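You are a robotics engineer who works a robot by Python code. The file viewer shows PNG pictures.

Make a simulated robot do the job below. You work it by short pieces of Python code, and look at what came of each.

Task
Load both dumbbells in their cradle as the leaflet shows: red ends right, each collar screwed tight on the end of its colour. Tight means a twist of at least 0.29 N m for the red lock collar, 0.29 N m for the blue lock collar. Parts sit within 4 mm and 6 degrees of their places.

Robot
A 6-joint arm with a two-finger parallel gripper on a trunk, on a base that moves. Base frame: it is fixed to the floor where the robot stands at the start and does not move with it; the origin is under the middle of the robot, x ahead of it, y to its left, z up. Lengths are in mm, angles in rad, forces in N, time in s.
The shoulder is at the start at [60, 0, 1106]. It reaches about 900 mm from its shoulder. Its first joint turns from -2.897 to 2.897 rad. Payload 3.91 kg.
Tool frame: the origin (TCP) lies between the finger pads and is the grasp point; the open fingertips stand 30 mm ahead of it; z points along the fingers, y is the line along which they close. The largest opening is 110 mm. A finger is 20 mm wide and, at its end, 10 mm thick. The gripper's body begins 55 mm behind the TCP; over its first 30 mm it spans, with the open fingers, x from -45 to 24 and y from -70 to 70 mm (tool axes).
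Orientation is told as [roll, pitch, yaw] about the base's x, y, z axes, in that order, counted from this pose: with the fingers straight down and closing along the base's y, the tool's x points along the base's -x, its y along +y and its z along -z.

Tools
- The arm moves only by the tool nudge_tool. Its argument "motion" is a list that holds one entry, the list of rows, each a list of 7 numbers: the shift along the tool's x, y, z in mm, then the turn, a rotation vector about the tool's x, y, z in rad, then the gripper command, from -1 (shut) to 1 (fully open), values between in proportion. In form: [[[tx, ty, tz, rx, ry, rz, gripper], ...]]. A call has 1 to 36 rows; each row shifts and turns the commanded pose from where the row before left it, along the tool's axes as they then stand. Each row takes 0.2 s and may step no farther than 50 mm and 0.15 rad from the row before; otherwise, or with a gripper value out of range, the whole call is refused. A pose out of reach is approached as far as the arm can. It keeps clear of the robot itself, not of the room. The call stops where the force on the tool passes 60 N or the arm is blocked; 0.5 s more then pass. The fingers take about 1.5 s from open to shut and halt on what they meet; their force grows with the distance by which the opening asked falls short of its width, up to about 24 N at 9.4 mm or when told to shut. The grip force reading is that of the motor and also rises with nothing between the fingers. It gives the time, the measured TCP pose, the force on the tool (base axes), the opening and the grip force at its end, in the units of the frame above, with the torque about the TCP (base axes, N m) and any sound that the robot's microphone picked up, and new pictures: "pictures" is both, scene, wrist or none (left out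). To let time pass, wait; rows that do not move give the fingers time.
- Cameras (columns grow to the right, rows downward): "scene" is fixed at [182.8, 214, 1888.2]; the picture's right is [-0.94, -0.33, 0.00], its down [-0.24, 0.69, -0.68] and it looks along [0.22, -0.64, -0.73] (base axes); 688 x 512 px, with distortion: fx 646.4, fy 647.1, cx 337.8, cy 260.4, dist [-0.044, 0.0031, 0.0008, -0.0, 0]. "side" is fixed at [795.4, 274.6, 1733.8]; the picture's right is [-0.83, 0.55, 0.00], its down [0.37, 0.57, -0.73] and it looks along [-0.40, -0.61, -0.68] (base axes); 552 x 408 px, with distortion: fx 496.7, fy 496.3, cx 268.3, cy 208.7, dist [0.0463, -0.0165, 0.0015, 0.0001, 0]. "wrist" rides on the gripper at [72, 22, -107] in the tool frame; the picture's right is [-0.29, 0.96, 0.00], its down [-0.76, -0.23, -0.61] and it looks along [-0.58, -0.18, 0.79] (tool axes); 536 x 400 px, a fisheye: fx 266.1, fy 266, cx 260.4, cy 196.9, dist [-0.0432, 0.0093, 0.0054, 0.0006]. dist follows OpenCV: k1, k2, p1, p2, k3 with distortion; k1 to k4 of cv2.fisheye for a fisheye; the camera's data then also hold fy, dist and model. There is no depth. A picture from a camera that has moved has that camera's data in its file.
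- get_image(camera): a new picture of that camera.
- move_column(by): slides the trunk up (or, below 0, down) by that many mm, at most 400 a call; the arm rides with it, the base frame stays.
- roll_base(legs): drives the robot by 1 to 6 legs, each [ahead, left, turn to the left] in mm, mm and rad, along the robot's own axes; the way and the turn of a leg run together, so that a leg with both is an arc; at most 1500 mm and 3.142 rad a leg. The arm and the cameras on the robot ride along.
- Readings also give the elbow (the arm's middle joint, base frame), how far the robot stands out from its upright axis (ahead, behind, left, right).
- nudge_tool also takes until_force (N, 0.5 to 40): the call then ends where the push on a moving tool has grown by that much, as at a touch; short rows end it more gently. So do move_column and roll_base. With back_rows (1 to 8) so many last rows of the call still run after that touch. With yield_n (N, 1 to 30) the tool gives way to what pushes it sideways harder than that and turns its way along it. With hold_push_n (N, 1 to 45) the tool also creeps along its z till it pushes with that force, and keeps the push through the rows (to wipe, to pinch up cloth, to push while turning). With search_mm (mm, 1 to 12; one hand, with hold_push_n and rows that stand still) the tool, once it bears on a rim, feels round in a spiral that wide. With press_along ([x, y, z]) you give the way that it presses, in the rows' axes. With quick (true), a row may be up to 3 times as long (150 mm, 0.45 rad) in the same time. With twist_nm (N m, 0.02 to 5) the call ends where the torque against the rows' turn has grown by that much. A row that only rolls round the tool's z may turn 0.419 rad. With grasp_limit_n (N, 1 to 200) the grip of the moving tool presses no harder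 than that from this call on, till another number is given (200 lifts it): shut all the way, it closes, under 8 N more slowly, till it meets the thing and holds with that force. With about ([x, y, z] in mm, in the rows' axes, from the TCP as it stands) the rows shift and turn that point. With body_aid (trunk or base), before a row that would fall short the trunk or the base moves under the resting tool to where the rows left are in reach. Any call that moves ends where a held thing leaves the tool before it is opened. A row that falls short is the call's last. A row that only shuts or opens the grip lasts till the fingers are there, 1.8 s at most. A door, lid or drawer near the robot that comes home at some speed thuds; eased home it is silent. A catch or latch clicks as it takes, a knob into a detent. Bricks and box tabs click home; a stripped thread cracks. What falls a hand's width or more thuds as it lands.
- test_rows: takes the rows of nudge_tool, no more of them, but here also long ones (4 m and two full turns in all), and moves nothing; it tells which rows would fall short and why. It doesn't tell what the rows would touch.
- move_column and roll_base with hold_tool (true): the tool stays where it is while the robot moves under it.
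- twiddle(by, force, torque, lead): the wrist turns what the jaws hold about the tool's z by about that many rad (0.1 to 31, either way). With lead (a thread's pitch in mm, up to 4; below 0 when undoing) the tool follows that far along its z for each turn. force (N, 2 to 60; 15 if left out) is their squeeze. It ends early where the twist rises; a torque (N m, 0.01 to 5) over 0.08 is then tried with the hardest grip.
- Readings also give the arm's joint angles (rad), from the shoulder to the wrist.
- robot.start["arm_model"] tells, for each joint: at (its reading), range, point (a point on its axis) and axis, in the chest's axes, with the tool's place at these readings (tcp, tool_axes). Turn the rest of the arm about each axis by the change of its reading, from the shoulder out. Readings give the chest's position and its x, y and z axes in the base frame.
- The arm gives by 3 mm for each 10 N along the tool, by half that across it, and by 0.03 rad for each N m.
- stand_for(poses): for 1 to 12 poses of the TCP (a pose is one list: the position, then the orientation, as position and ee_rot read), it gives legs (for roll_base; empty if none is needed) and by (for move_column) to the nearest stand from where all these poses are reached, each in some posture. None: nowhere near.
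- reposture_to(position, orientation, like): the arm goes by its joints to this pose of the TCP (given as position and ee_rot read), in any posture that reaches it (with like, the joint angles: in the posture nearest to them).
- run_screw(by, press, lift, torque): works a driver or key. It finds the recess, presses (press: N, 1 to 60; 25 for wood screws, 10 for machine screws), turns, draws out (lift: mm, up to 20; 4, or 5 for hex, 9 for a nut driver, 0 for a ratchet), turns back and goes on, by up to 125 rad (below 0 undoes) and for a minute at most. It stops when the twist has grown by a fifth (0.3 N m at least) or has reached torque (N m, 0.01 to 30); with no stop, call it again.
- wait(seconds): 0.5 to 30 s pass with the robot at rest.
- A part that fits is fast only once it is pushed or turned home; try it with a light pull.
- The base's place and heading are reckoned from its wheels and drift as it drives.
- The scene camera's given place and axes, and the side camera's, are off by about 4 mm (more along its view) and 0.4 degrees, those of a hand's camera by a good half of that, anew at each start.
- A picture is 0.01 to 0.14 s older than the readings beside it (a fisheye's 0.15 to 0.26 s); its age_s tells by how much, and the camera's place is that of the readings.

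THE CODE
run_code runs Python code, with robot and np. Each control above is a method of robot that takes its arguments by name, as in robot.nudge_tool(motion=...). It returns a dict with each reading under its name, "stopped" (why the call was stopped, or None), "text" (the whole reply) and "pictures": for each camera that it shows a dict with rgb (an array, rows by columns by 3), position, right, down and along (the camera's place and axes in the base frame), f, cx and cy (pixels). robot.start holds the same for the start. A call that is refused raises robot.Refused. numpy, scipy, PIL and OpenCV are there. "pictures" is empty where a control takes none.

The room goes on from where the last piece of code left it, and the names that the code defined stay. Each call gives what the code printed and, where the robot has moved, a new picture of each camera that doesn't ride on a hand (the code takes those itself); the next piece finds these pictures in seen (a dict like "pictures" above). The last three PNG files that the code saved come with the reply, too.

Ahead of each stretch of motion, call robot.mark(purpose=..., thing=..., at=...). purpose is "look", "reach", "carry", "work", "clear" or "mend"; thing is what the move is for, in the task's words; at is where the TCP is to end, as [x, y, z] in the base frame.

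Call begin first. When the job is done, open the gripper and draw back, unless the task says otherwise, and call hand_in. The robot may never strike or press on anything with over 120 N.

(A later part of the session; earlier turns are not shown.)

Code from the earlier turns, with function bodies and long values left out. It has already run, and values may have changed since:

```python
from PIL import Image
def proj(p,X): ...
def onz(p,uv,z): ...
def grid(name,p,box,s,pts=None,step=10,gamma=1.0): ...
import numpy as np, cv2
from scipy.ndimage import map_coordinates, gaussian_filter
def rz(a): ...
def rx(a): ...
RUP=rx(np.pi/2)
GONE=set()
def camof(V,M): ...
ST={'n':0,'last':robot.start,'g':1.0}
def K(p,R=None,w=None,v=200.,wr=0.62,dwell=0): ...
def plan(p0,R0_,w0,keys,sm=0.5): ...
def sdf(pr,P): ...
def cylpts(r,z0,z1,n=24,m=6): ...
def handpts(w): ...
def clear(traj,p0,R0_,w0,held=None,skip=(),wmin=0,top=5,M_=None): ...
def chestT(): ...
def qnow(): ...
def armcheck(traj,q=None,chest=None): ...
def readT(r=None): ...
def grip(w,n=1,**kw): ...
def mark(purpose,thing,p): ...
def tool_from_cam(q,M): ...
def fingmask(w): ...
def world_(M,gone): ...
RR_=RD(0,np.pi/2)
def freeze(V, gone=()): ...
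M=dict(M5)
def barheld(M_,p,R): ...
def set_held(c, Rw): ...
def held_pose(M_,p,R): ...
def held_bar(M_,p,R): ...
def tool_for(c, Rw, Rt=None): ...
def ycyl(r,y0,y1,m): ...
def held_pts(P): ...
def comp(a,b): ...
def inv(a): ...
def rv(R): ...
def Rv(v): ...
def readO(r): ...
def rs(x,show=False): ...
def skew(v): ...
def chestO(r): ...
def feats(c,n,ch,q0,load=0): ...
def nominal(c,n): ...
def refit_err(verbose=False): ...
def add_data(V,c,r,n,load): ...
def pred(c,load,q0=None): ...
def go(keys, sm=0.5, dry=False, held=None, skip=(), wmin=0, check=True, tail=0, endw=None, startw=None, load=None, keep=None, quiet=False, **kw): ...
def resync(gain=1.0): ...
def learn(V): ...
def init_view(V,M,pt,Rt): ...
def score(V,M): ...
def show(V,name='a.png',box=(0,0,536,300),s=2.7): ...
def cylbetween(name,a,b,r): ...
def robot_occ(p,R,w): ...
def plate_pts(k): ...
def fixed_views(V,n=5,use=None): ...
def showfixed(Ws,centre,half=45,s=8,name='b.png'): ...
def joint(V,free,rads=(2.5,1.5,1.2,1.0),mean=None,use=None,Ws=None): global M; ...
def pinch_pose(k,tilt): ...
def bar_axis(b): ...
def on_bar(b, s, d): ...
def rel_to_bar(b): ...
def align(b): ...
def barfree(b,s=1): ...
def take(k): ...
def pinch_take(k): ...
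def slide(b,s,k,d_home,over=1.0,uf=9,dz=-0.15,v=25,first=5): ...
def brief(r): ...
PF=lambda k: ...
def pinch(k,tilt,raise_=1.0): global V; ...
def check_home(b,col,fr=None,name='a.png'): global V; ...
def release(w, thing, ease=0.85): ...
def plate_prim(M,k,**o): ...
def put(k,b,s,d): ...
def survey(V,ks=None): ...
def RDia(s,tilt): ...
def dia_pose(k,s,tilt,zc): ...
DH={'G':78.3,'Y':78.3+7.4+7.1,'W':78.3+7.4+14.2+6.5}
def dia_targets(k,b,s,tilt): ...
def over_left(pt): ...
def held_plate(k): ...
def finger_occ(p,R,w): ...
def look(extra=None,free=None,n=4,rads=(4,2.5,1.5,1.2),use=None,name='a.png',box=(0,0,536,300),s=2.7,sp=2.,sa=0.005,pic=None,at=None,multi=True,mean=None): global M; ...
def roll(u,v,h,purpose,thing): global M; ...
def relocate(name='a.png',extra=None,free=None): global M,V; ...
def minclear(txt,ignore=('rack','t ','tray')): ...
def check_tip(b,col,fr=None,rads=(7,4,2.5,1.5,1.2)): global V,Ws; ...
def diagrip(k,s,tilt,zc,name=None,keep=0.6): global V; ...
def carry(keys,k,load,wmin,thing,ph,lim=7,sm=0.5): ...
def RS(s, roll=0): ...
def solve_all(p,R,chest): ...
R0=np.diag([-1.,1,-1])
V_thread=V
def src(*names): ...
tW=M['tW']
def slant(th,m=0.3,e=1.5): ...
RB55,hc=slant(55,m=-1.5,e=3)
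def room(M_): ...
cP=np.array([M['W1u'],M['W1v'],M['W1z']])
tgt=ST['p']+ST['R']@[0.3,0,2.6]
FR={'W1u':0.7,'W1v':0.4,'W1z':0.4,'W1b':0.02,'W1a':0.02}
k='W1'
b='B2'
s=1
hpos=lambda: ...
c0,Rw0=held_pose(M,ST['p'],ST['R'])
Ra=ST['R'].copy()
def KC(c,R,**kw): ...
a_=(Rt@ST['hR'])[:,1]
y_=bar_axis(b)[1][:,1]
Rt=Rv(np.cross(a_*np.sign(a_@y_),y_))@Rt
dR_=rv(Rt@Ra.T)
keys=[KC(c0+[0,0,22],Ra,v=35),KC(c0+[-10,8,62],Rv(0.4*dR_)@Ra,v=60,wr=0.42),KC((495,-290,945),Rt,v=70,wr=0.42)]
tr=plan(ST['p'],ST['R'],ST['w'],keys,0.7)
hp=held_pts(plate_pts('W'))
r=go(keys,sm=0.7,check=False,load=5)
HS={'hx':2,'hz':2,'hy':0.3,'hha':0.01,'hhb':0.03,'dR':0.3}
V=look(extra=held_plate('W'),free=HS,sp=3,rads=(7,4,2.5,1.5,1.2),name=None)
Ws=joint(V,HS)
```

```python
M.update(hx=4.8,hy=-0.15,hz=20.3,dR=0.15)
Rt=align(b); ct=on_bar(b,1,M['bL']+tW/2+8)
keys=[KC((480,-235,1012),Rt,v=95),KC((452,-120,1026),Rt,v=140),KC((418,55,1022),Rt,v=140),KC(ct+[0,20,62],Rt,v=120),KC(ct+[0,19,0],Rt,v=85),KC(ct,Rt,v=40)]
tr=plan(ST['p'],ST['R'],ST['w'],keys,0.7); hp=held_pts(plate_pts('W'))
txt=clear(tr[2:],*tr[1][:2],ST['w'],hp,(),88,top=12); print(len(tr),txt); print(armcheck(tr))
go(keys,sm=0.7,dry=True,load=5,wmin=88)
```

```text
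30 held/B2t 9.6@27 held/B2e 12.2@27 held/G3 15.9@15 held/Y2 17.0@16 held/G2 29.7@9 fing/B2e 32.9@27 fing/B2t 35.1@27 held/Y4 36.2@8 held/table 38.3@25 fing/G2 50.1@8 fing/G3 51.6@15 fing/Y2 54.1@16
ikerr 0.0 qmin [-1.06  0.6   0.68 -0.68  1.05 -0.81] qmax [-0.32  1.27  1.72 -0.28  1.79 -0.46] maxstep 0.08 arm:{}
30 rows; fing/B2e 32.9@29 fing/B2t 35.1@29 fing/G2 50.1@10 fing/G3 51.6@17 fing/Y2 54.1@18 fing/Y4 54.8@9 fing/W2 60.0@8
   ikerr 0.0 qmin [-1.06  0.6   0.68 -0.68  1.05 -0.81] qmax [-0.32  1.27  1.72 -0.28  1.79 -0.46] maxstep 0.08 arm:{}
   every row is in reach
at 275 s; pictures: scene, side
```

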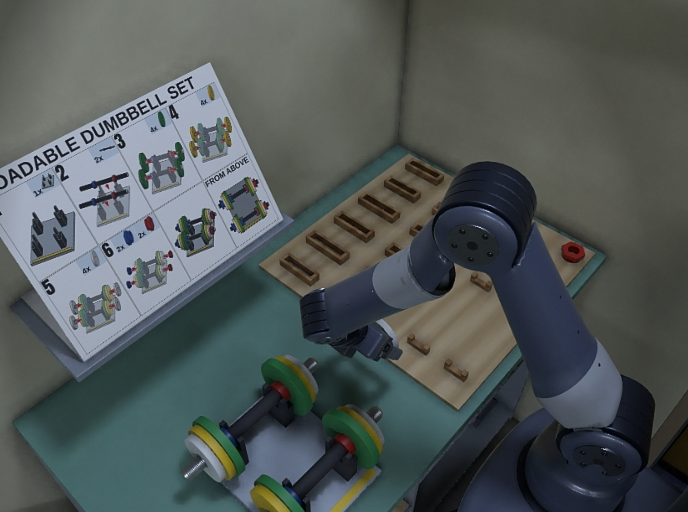

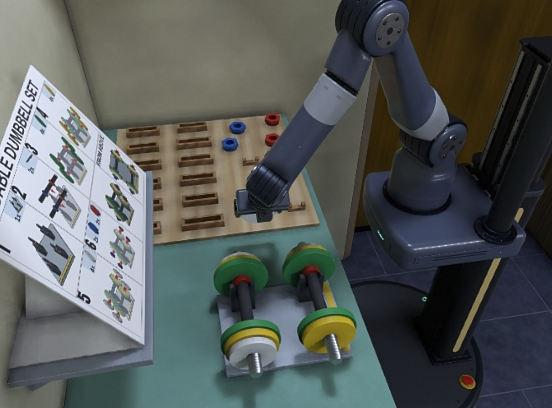

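```python
keys=[KC((480,-235,1012),Rt,v=95),KC((452,-120,1028),Rt,v=140),KC((418,70,1028),Rt,v=140),KC(ct+[0,20,66],Rt,v=120),KC(ct+[0,19,0],Rt,v=85),KC(ct,Rt,v=40)]
ph=tool_for(on_bar(b,1,106.4),None,Rt)[0]
r=carry(keys,k,5,88,'fourth white plate',ph,sm=0.7)
HS2={'hx':0.6,'hz':0.8,'hy':0.2,'hha':0.003,'hhb':0.01,'dR':0.1}
check_tip(b,'W',HS2)
```

```text
30 held/B2t 9.6@27 held/B2e 12.2@27 held/G3 24.0@15 held/Y2 26.1@15 held/G2 31.8@8 fing/B2e 32.9@27 fing/B2t 35.1@27 held/Y4 37.7@7 held/table 38.3@25 fing/G2 51.6@7 fing/Y4 56.0@7 fing/Y2 56.6@27
ikerr 0.0 qmin [-1.06  0.6   0.68 -0.68  1.05 -0.81] qmax [-0.32  1.27  1.72 -0.28  1.8  -0.46] maxstep 0.09 arm:{}
t=281.9 F=[-0.7 -0.5 -5.5] Mo=[0.08 0.   0.01] w=87.8 gf=23.8 q [-1.044, 1.234, 0.0, 0.812, -0.297, 1.642, -0.45]
  aim [411.8 134.4 913.5] read-cmd [-0.7 -0.7 -1.3] [-1.1 -6.8  0.5]
fit v70:521/0.25
hx=4.69(0.13) hz=20.67(0.24) hy=-0.23(0.08) hha=-0.0039(0.0010) hhb=-0.0001(0.0008) dR=0.19(0.09) B2u=411.00(0.16) B2v=-47.03(0.13) B2z=899.09(0.21) B2a=-0.0081(0.0013) B2b=0.0026(0.0009)
  true [414.04 131.86 912.81] true-aim [ 2.26 -2.58 -0.67] [ 1.5 -7.5 -1.7] score 344/532
  held rel. to bar: du 2.01 along 163.30 dz -1.04; axis lean u 0.0017 z 0.0022
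fit v70:519/0.26 v70scene:1332/0.15 v70side:1536/0.16
hx=4.48(0.12) hz=21.06(0.23) hy=-0.30(0.08) hha=-0.0043(0.0010) hhb=0.0003(0.0008) dR=0.24(0.09) B2u=410.97(0.07) B2v=-47.01(0.09) B2z=899.17(0.13) B2a=-0.0064(0.0007) B2b=0.0023(0.0007)
  true [413.8  131.9  912.86] shift [-0.25  0.04  0.05]
  held rel. to bar: du 2.17 along 163.27 dz -1.46; axis lean u 0.0032 z 0.0031
at 282 s; pictures: scene, side, a.png, b.png
```

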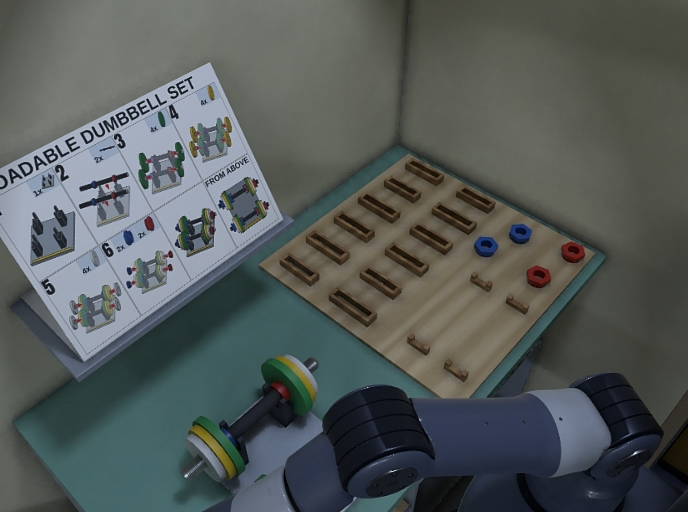

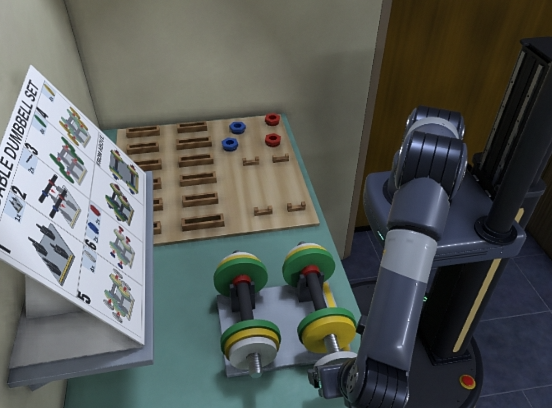

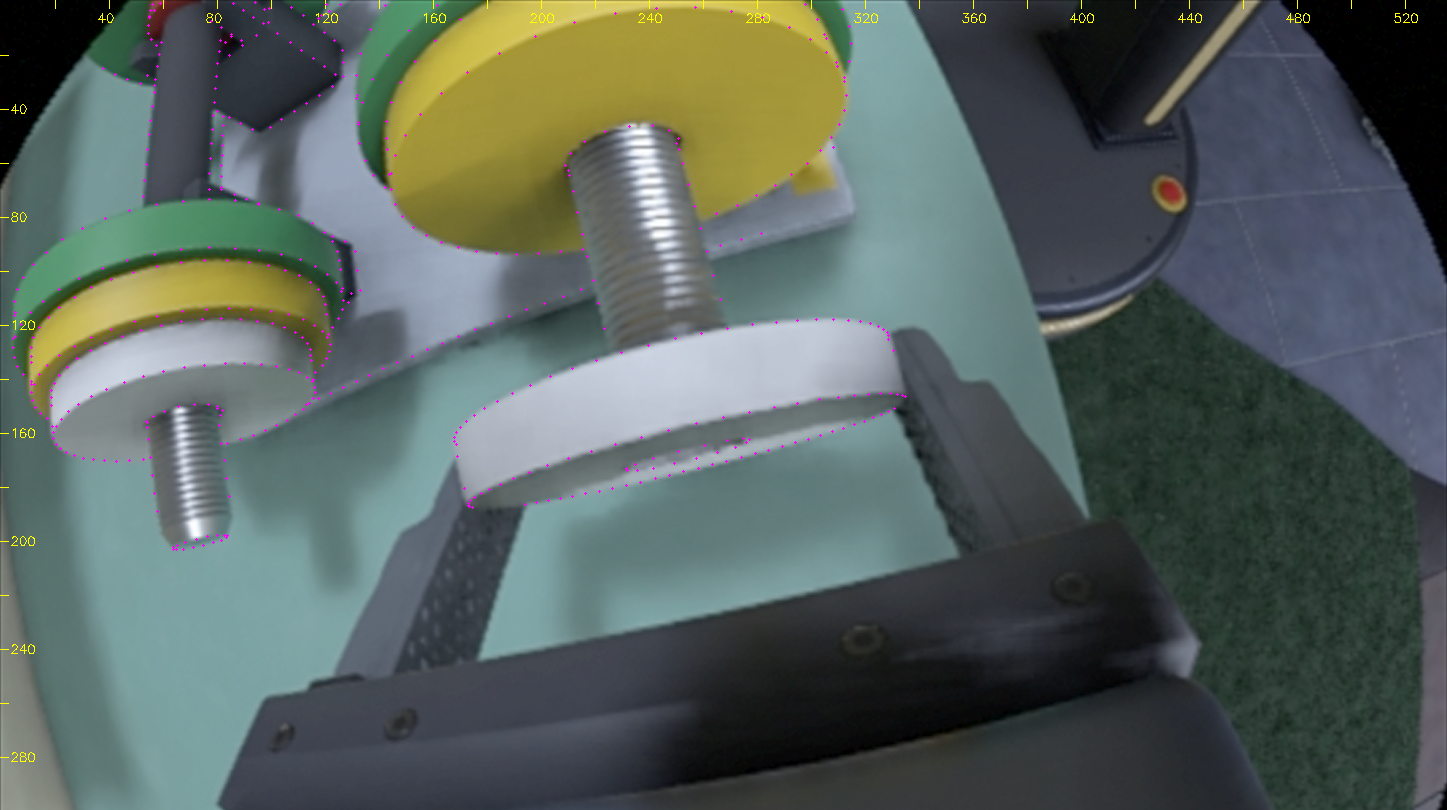

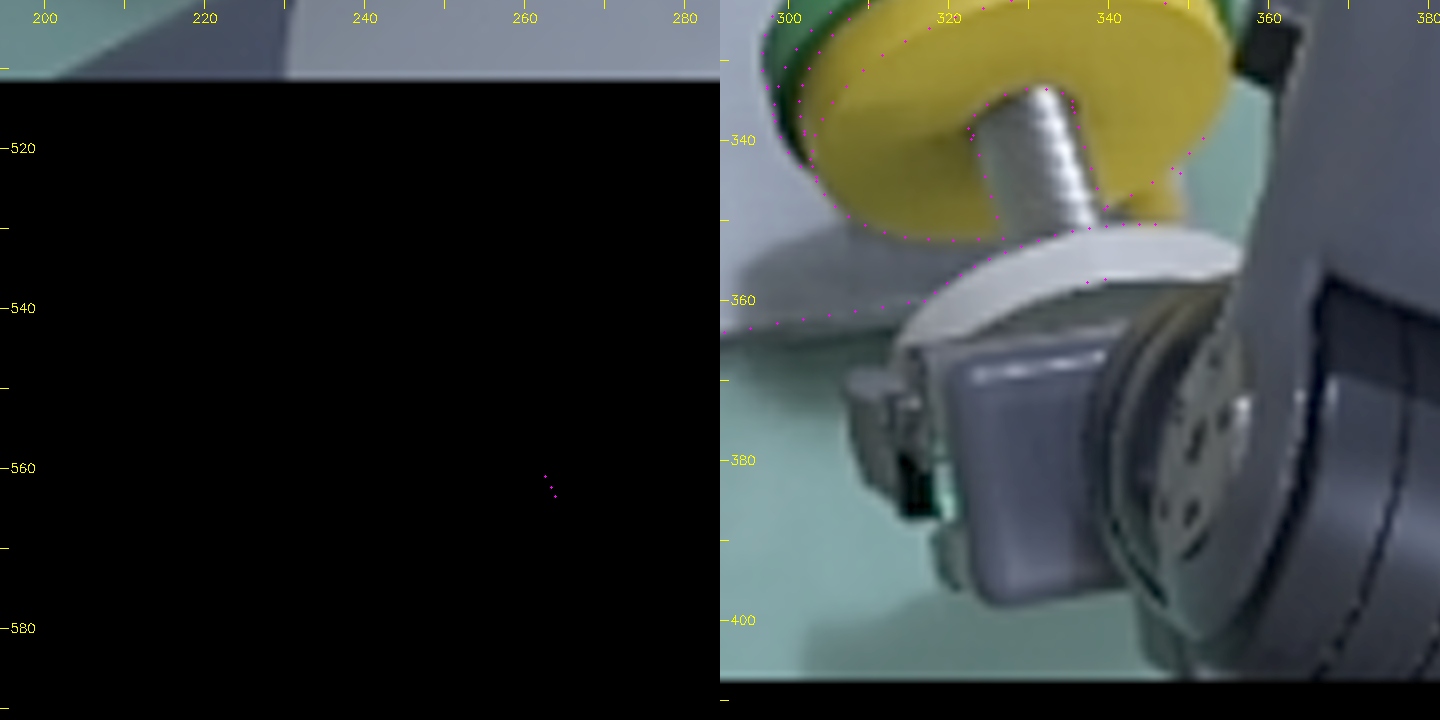

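```python
M.update(hx=4.7,hy=-0.2,hz=20.6)
V_thread2=V
r=slide(b,s,'W',DH['W']+2.5,over=4.0,uf=9,dz=0,first=4)
check_home(b,'W',{'hx':0.7,'hz':0.7,'hy':0.1,'hhb':0.02})
```

```text
held rel. to bar: du 2.06 along 163.34 dz -0.95; axis lean u 0.0032 z 0.0031
t=285.5 F=[ 0.7  3.8 -6.9] Mo=[ 0.2  -0.    0.01] w=87.8 gf=24.1 q [-1.0, 1.108, 0.0, 1.079, -0.319, 1.487, -0.447]
  >> stopped in row 14: the force on the tool changed by as much as was asked; the commanded pose now lies on the row's line, as far along as the tool got
  aim [411.3  76.6 913.6] read-cmd [ 0.7  0.  -1.3] [ 8.5 -7.   0.2]
fit v71:591/0.26
hx=4.78(0.08) hz=20.48(0.15) hy=-0.24(0.06) hhb=-0.0007(0.0010) B2u=410.74(0.12) B2v=-46.53(0.10) B2a=-0.0135(0.0009)
  true [412.11  78.5  913.34] true-aim [ 0.79  1.87 -0.3 ] [ 8.7 -0.2 -2. ] score 375/605
  held rel. to bar: du 0.24 along 109.55 dz -0.29; axis lean u -0.0050 z 0.0077
at 286 s; pictures: scene, side, a.png
```

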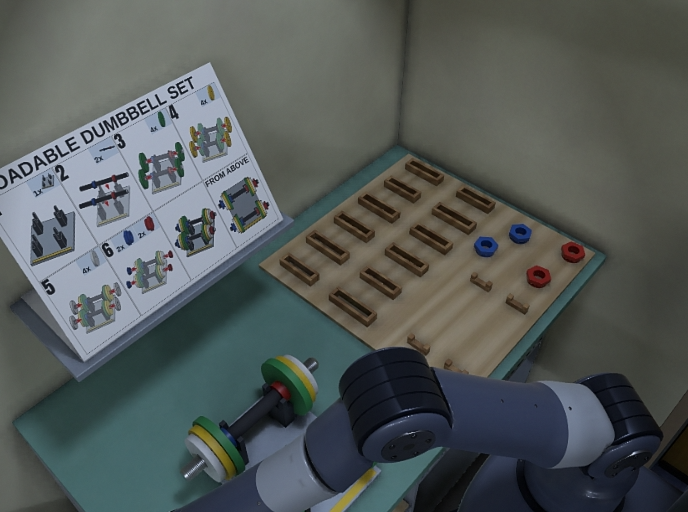

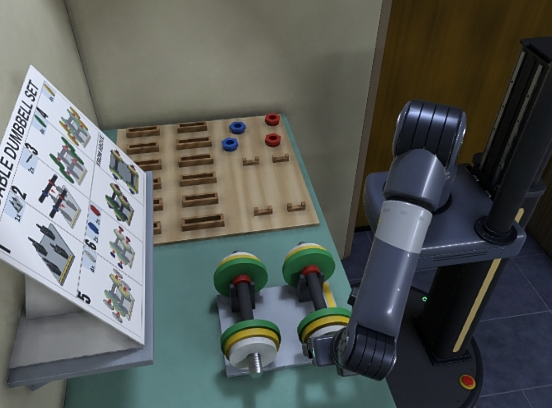

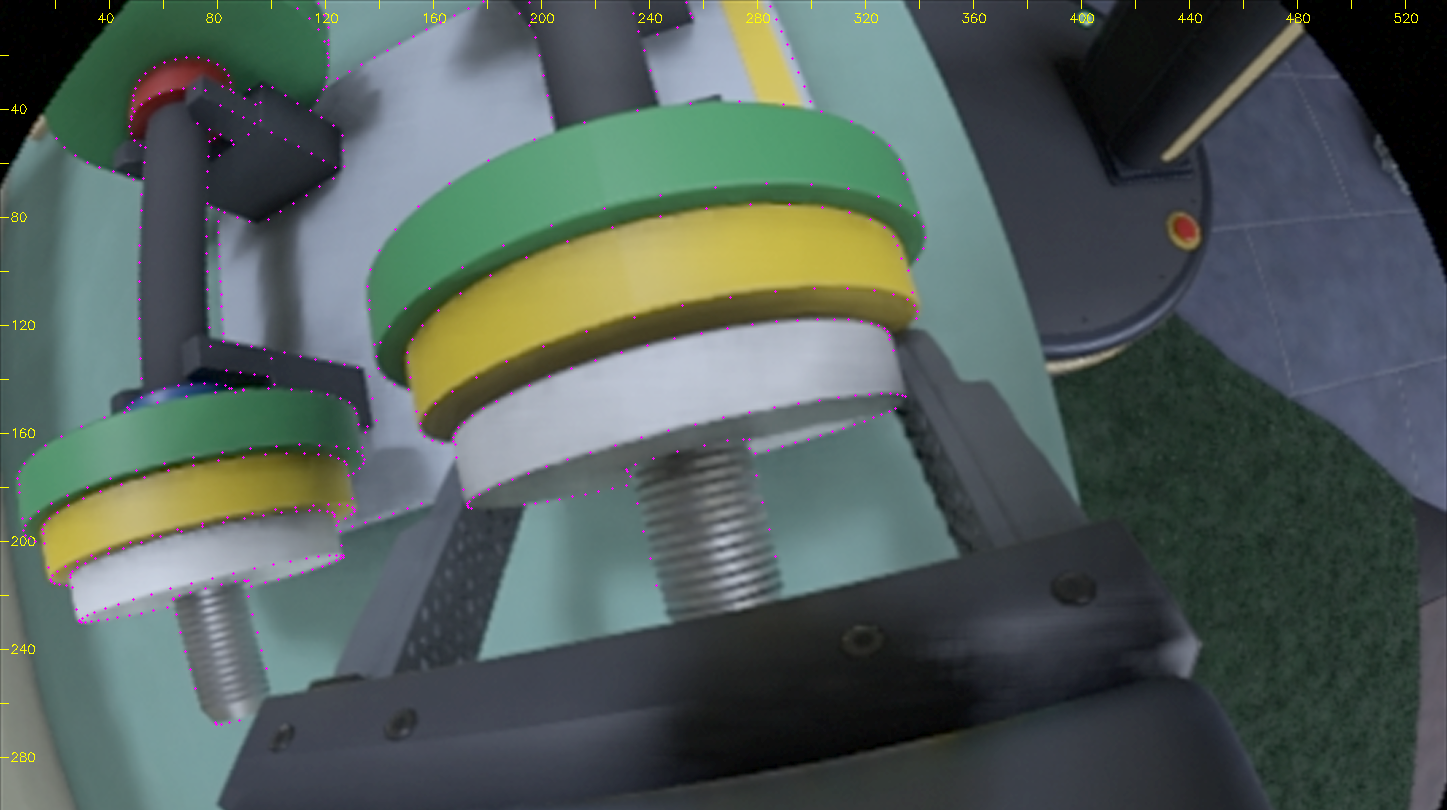

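```python
mark('work','fourth white plate',ST['p'])
cW,RW_=held_pose(M,ST['p'],ST['R'])
go([K(ST['p'],w=97,v=20,dwell=1),K(ST['p']+[0,5.5,0.5],w=97,v=18)],sm=0.1,keep=1,check=False,load=0,endw=0)
set_held(cW,RW_)
V=look(extra=held_plate('W'),free={'hx':2,'hz':2,'hy':0.3,'hhb':0.02,'hha':0.01,b+'v':0.7},sp=3,name='a.png'); d=rel_to_bar(b)
```

```text
t=290.5 F=[ 1.3 -1.6  0.3] Mo=[ 0.04 -0.04  0.02] w=87.9 gf=23.6 q [-1.005, 1.126, 0.0, 1.049, -0.316, 1.513, -0.452]
  aim [412.1  84.  913.8] read-cmd [-0.7 -0.1 -2.5] [-2.4 -0.4  0.6]
in hand [ 9.04 -0.27 23.99]
fit v72:581/0.24
hx=7.41(0.08) hz=23.55(0.16) hy=-0.28(0.07) hhb=0.0017(0.0010) hha=-0.0022(0.0010) B2v=-46.64(0.09)
  true [411.57  82.84 913.19] true-aim [-0.54 -1.16 -0.64] [-9.6  6.   1.2] score 377/591
  held rel. to bar: du -0.35 along 109.93 dz -1.31; axis lean u -0.0040 z -0.0002
at 291 s; pictures: scene, side, a.png
```

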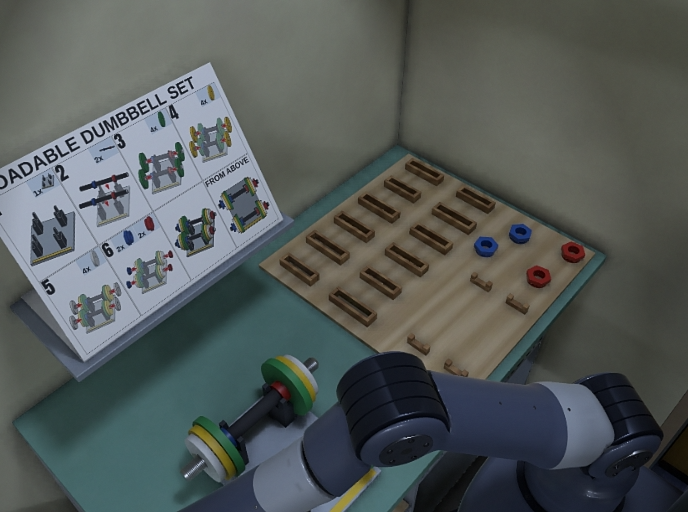

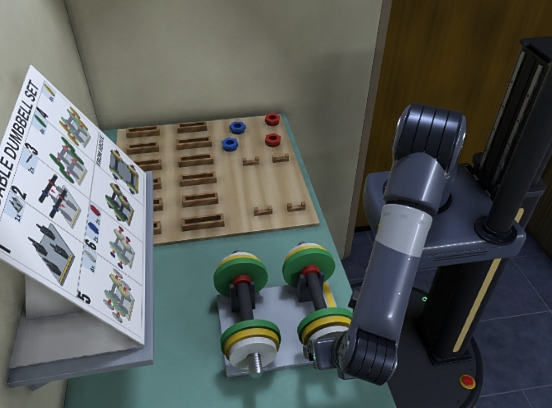

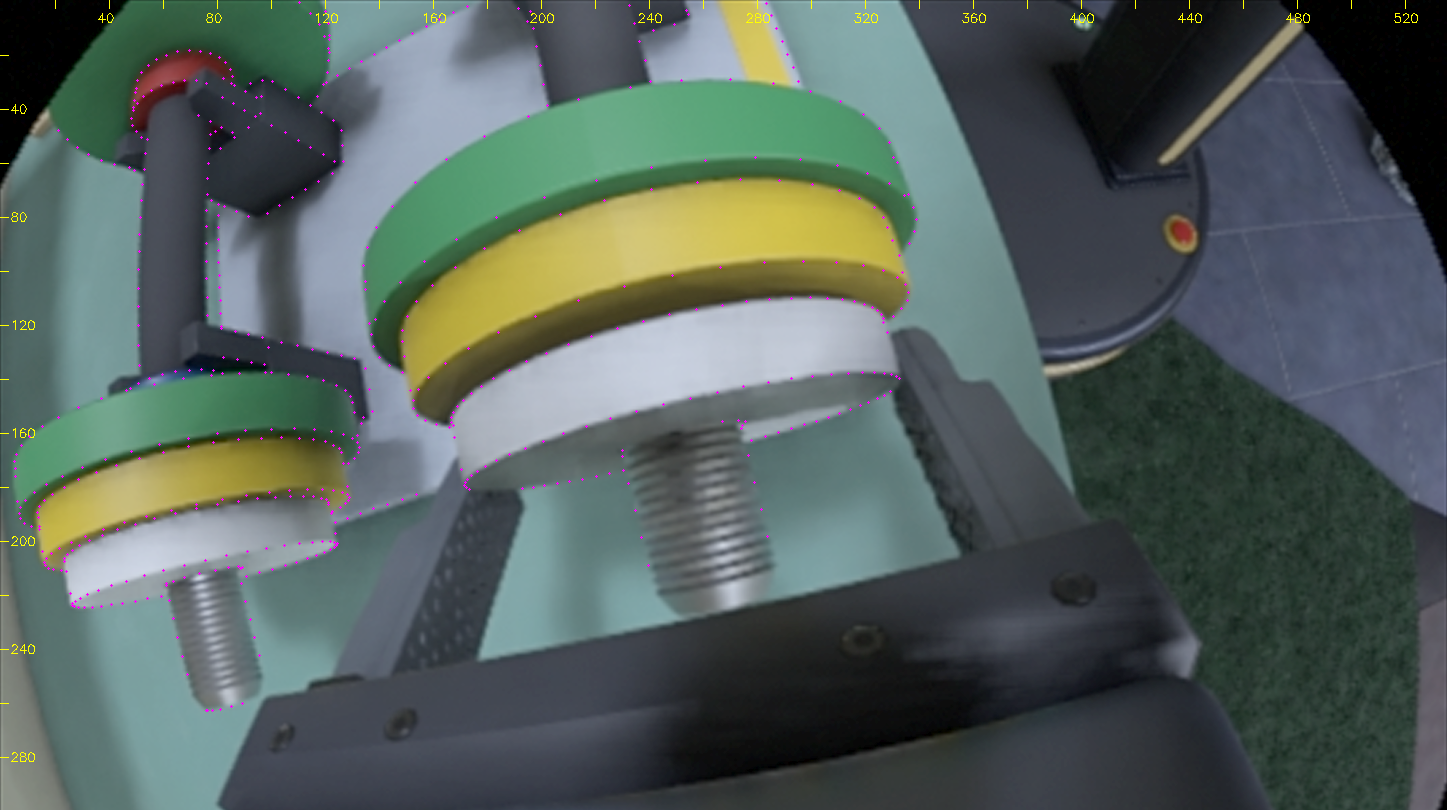

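```python
r=go([K(ST['p']+[0,-7.5,0.3],v=15)],sm=0.1,keep=1,check=False,until_force=9)
d=check_home(b,'W',{'hx':0.4,'hz':0.4,'hy':0.1,'hhb':0.01})
# thread pitch from the close wrist pictures
def pitch(Vw,b,s,d0,d1,name=None):
    cam=camof(Vw,M); out=[]
    ds=np.arange(d0,d1,0.1); angs=np.radians(np.arange(-50,51,5)); rows=[]
    Rb=bar_axis(b)[1]; cd=cam['position']-on_bar(b,s,(d0+d1)/2); a0=np.arctan2(cd@Rb[:,0],cd@Rb[:,2])
    g=Vw['p']['f32'].mean(2) if 'f32' in Vw['p'] else Vw['p']['rgb'].mean(2)
    for a in angs:
        P=np.array([on_bar(b,s,d) for d in ds])+12.2*(np.sin(a+a0)*Rb[:,0]+np.cos(a+a0)*Rb[:,2]); uv=proj(cam,P)
        rows.append(map_coordinates(g,[uv[:,1],uv[:,0]],order=3))
    A=np.array(rows); A=A-gaussian_filter(A,(0,20)); ps=np.arange(1.5,5,0.01)
    Z=np.array([(A*np.hanning(len(ds))*np.exp(-2j*np.pi*ds/p_)).sum(1) for p_ in ps]); i=np.abs(Z).sum(1).argmax()
    ph_=np.unwrap(np.angle(Z[i])); return ps[i],np.polyfit(angs,ph_,1)[0],A
for Vw,bb,d0,d1 in ((V_thread,'B1',108,144),(V_thread2,'B2',103,135)):
    p_,sl,A=pitch(Vw,bb,1,d0,d1); print('pitch',p_,'phase slope',sl)
Image.fromarray(np.clip(128+3*np.kron(A,np.ones((20,3))),0,255).astype(np.uint8)).save('b.png')
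```

```text
t=291.5 F=[-0.7  7.3  0. ] Mo=[0.18 0.03 0.01] w=87.9 gf=23.8 q [-1.0, 1.112, 0.0, 1.072, -0.316, 1.496, -0.452]
  aim [411.6  75.3 913.5] read-cmd [-0.6  2.6 -2.5] [ 4.5 -0.4  0.6]
fit v73:585/0.30
hx=7.20(0.08) hz=23.82(0.16) hy=-0.32(0.06) hhb=-0.0023(0.0011) B2u=410.66(0.12) B2v=-46.60(0.10) B2a=-0.0135(0.0009)
  true [411.71  79.06 913.07] true-aim [ 0.15  3.72 -0.43] [ 3.1 -1.1 -0.8] score 360/595
  held rel. to bar: du -0.04 along 106.18 dz -1.83; axis lean u -0.0030 z -0.0010
pitch 2.460000000000001 phase slope -2.1209734776528255
pitch 2.520000000000001 phase slope -0.9566398640427985
at 292 s; pictures: scene, side, a.png, b.png
```

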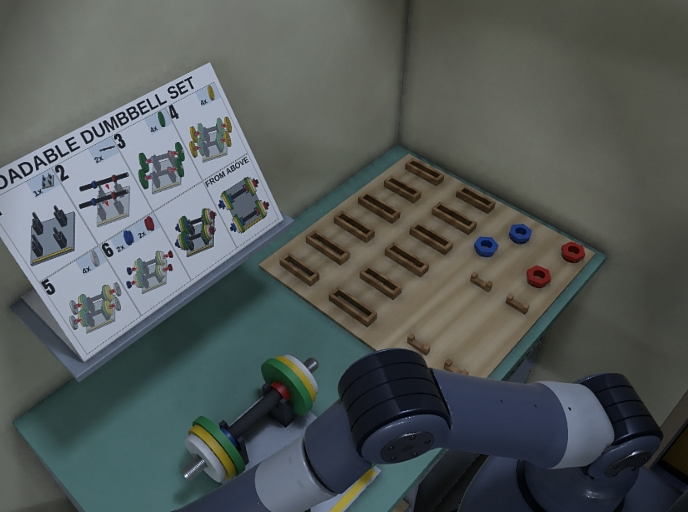

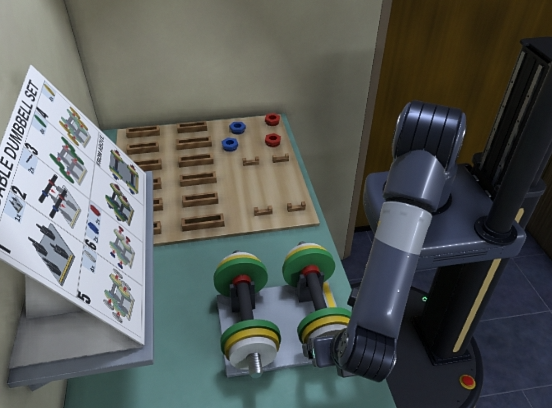

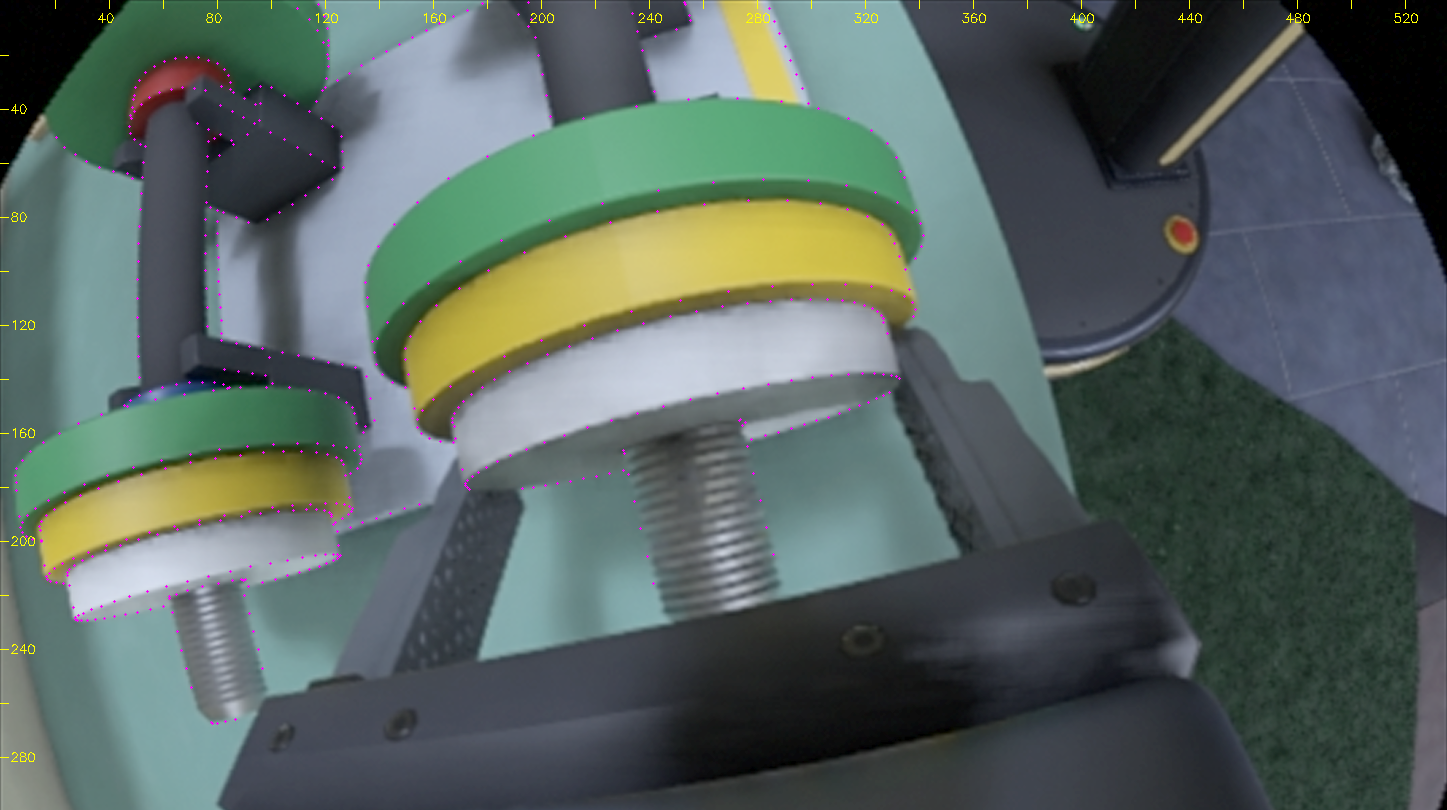

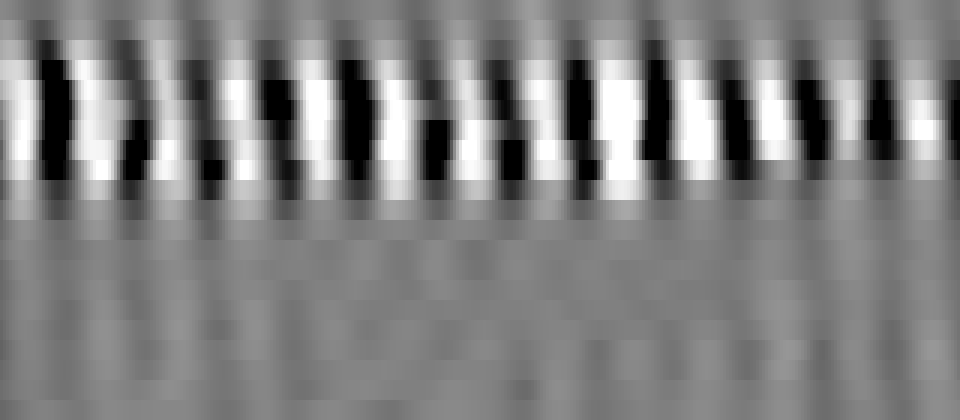

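```python
put('W1','B2',1,106.3); release(100,'fourth white plate')
print({k_:round(M[k_],2) for k_ in ('af','ch','chh','crh')}, RUP)
def cpose(k,dl,tip=5.5): return np.array([M[k+'u'],M[k+'v'],M['tz']+tip+30]),rz(dl)@R0
k='r1'; dl=M[k+'a']; tg,Rg=cpose(k,dl); hv=tg+[0,0,48]
pa=ST['p'].copy(); Ra=ST['R'].copy()
keys=[K(pa+[0,14,26],w=100,v=110),K(pa+[4,10,105],rx(0.15)@Ra,v=200),K((440,-200,1035),rz(-0.65)@rx(-0.15)@RR_,w=80,v=236),K((400,-560,985),rz(dl+0.25)@R0,w=68,v=236),K(hv+[0,20,22],Rg,v=220),K(hv,v=100)]
print(np.round(RR_,2),np.round(rz(np.pi/2)@R0,2))
go(keys,dry=True)
H=handpts(56)
print(type(H), [ (n_,v_.min(0).round(),v_.max(0).round()) for n_,v_ in (H.items() if isinstance(H,dict) else enumerate(H))] if not isinstance(H,np.ndarray) else H.shape)
```

```text
t=292.2 F=[-2.2  3.1 -0.4] Mo=[ 0.06 -0.01  0.11] w=100.3 gf=1.1 q [-1.004, 1.114, 0.0, 1.075, -0.321, 1.492, -0.447]
{'af': np.float64(47.36), 'ch': np.float64(19.46), 'chh': 10.0, 'crh': np.float64(12.02)} [[ 1.000000e+00  0.000000e+00  0.000000e+00]
 [ 0.000000e+00  6.123234e-17 -1.000000e+00]
 [ 0.000000e+00  1.000000e+00  6.123234e-17]]
[[-0. -1.  0.]
 [-1.  0.  0.]
 [ 0.  0. -1.]] [[-0. -1.  0.]
 [-1.  0.  0.]
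 [ 0.  0. -1.]]
25 rows; fing/Y2 2.6@0 fing/W1 4.6@0 fing/G3 16.9@0 fing/r1 34.7@24 fing/G4 36.6@0 fing/B2e 37.1@0 fing/Y1 39.4@0
   ikerr 0.0 qmin [-1.    0.35  1.04 -0.31  0.86 -1.19] qmax [ 1.    1.11  1.92 -0.01  1.56 -0.45] maxstep 0.15 arm:{}
   every row is in reach
<class 'tuple'> [(0, array([-12., -43., -70.]), array([12., 43., 30.])), (1, array([ -46.,  -56., -237.]), array([ 97.,  56., -55.]))]
at 292 s; pictures: scene, side
```

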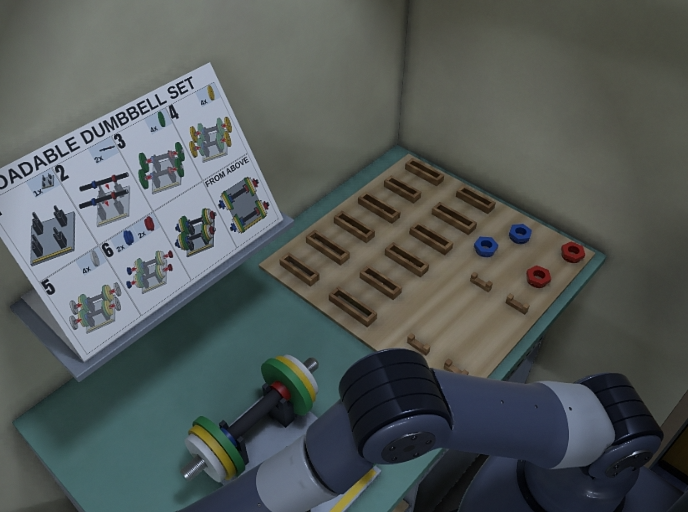

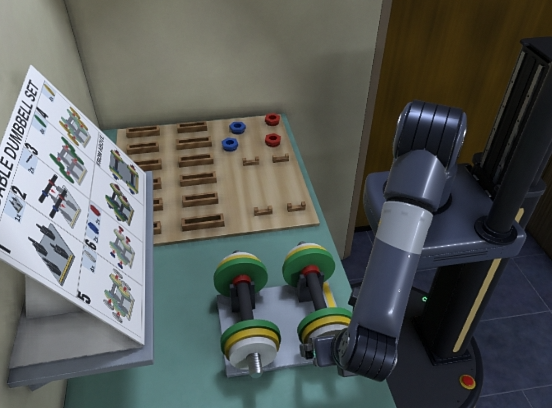

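```python
mark('reach','first red lock collar',tg)
r=go(keys,check=False); assert not r['stopped']
CF=lambda k:{k+'u':1.5,k+'v':1.5,k+'a':0.05}
V=look(free={**CF('r1'),**CF('r2'),'af':0.5,'ch':0.7,'chh':1,'crh':0.5},sp=3,rads=(7,4,2.5,1.5,1.2),name='a.png',box=(0,0,536,400),s=2.4)
```

```text
t=298.4 F=[-0.3  0.1 -0.2] Mo=[0.02 0.01 0.01] w=68.1 gf=0.0 q [0.977, 0.904, 0.0, 1.365, -0.01, 0.867, -1.173]
  aim [ 382.7 -713.9  907.7] read-cmd [ 0.7 -1.9  0.2] [ 3.  -4.7  3.4]
fit v74:174/0.13
r1u=383.49(0.30) r1v=-713.48(0.44) r1a=0.2102(0.0127) r2u=363.41(0.25) r2v=-831.96(0.51) r2a=0.1720(0.0122) af=47.38(0.22) ch=19.71(0.61) chh=10.00(1.00) crh=13.06(0.07)
  true [ 383.57 -714.92  908.39] true-aim [ 0.9  -1.04  0.67] [ 0.8 -2.3  1.6] score 138/176
at 298 s; pictures: scene, side, a.png
```

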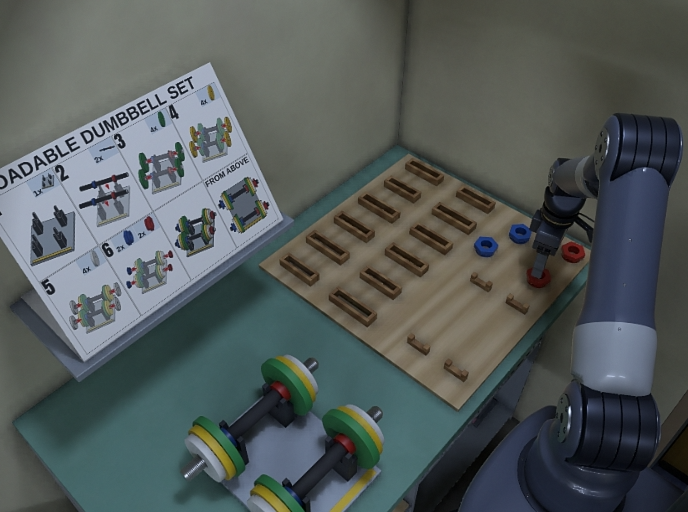

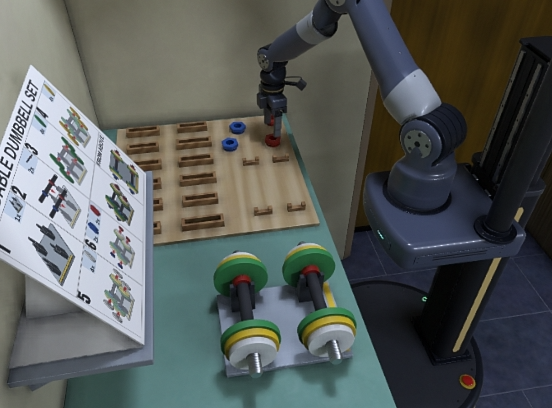

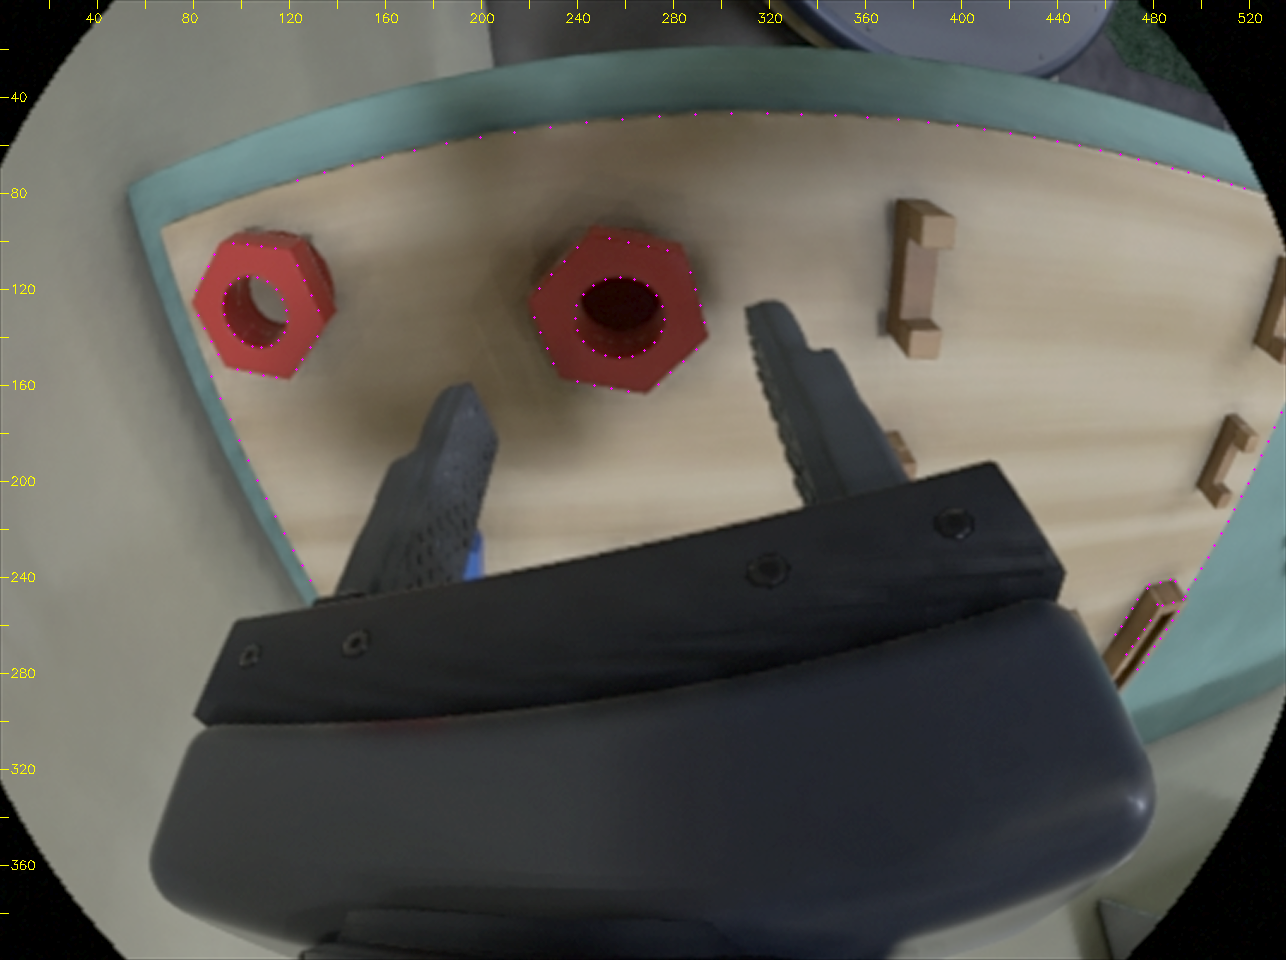

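```python
Ws=joint(V,{**CF('r1'),**CF('r2'),'af':0.5,'ch':0.7}); learn(V)
pv=V['p']; im1=grid(None,pv,(70,85,150,165),9,gamma=0.6); im2=grid(None,pv,(215,85,300,165),9,gamma=0.5)
Image.fromarray(np.hstack([im1,im2])).save('a.png')
cam=camof(V,M); print('table corner',onz(cam,[(53,78)],816), 'wall line',onz(cam,[(75,150),(95,195)],816))
```

```text
fit v74:173/0.12 v74scene:1668/0.17 v74side:1580/0.21
r1u=383.32(0.12) r1v=-713.80(0.26) r1a=0.2113(0.0120) r2u=363.15(0.14) r2v=-832.05(0.21) r2a=0.1772(0.0119) af=47.30(0.11) ch=19.50(0.12)
  true [ 383.37 -715.3   908.02] shift [-0.2  -0.37 -0.38]
table corner [[ 306.39214759 -897.10975491  816.        ]] wall line [[ 384.9764306  -900.3488189   816.        ]
 [ 442.43187277 -900.49250581  816.        ]]
at 298 s; pictures: a.png
```

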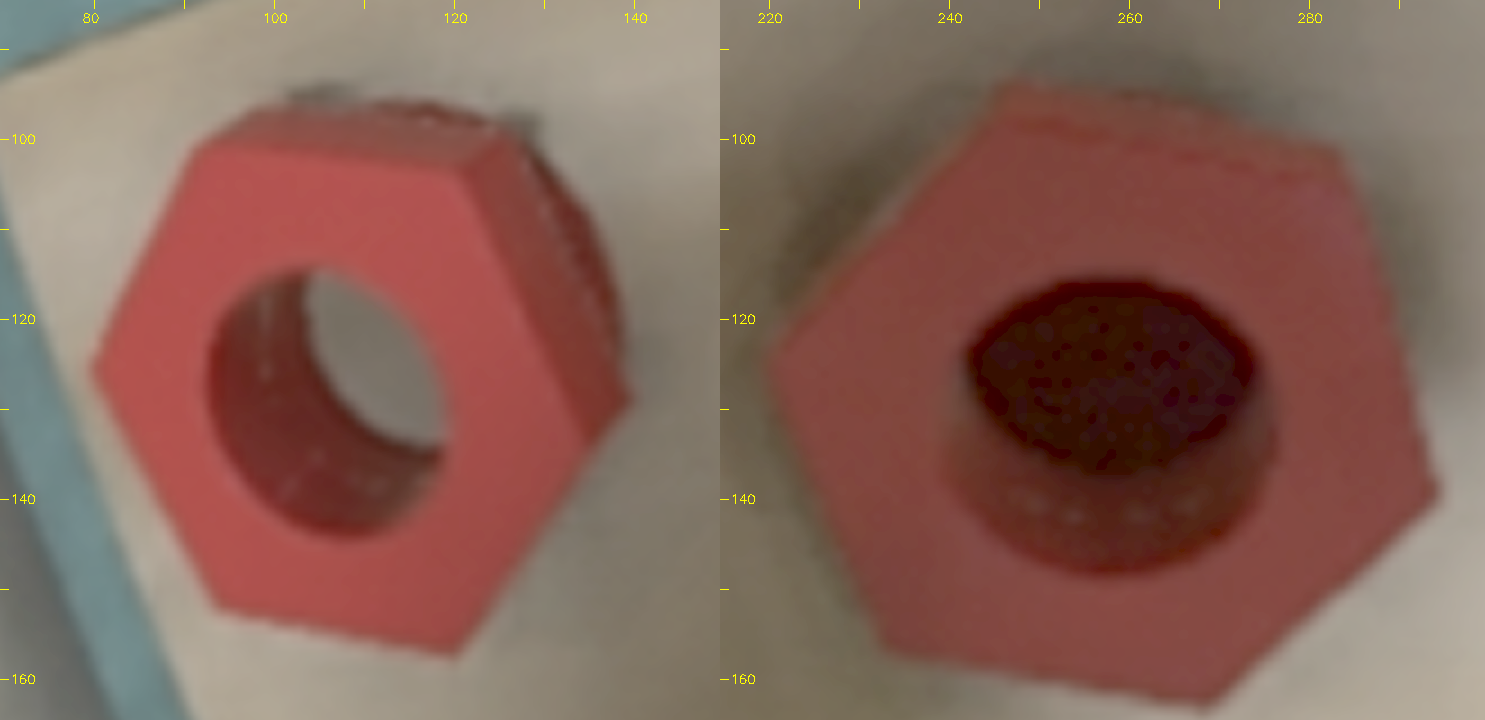

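```python
def cgrip(k,dl,tip=5.0,w=68):
    global V
    tg,Rg=cpose(k,dl,tip)
    r=go([K(tg+[0,0,14],Rg,w,v=70),K(tg,Rg,w,v=40)],sm=0.3,keep=0.8,check=False); assert not r['stopped']
    V=look(free={k+'u':0.4,k+'v':0.4,k+'a':0.02},name='a.png'); learn(V)
    c=np.array([M[k+'u'],M[k+'v'],M['tz']+M['ch']/2]); x=ST['R'].T@(c-ST['p']); print('collar in tool',x.round(2)); return x
x=cgrip('r1',M['r1a'])
```

```text
t=300.0 F=[ 0.6  0.6 -0.1] Mo=[ 0.01  0.01 -0.02] w=68.1 gf=0.0 q [0.974, 1.002, 0.0, 1.367, -0.021, 0.77, -1.161]
  aim [ 383.3 -713.8  859.2] read-cmd [-0.3  0.8 -1.5] [ 0.7  1.8 -2.6]
fit v75:154/0.19
r1u=383.28(0.10) r1v=-713.87(0.20) r1a=0.2041(0.0096)
  true [ 382.69 -713.66  858.88] true-aim [-0.62  0.13 -0.34] [-3.7 -1.4 -5. ] score 114/159
collar in tool [-0.52 -0.23 24.92]
at 300 s; pictures: scene, side, a.png
```

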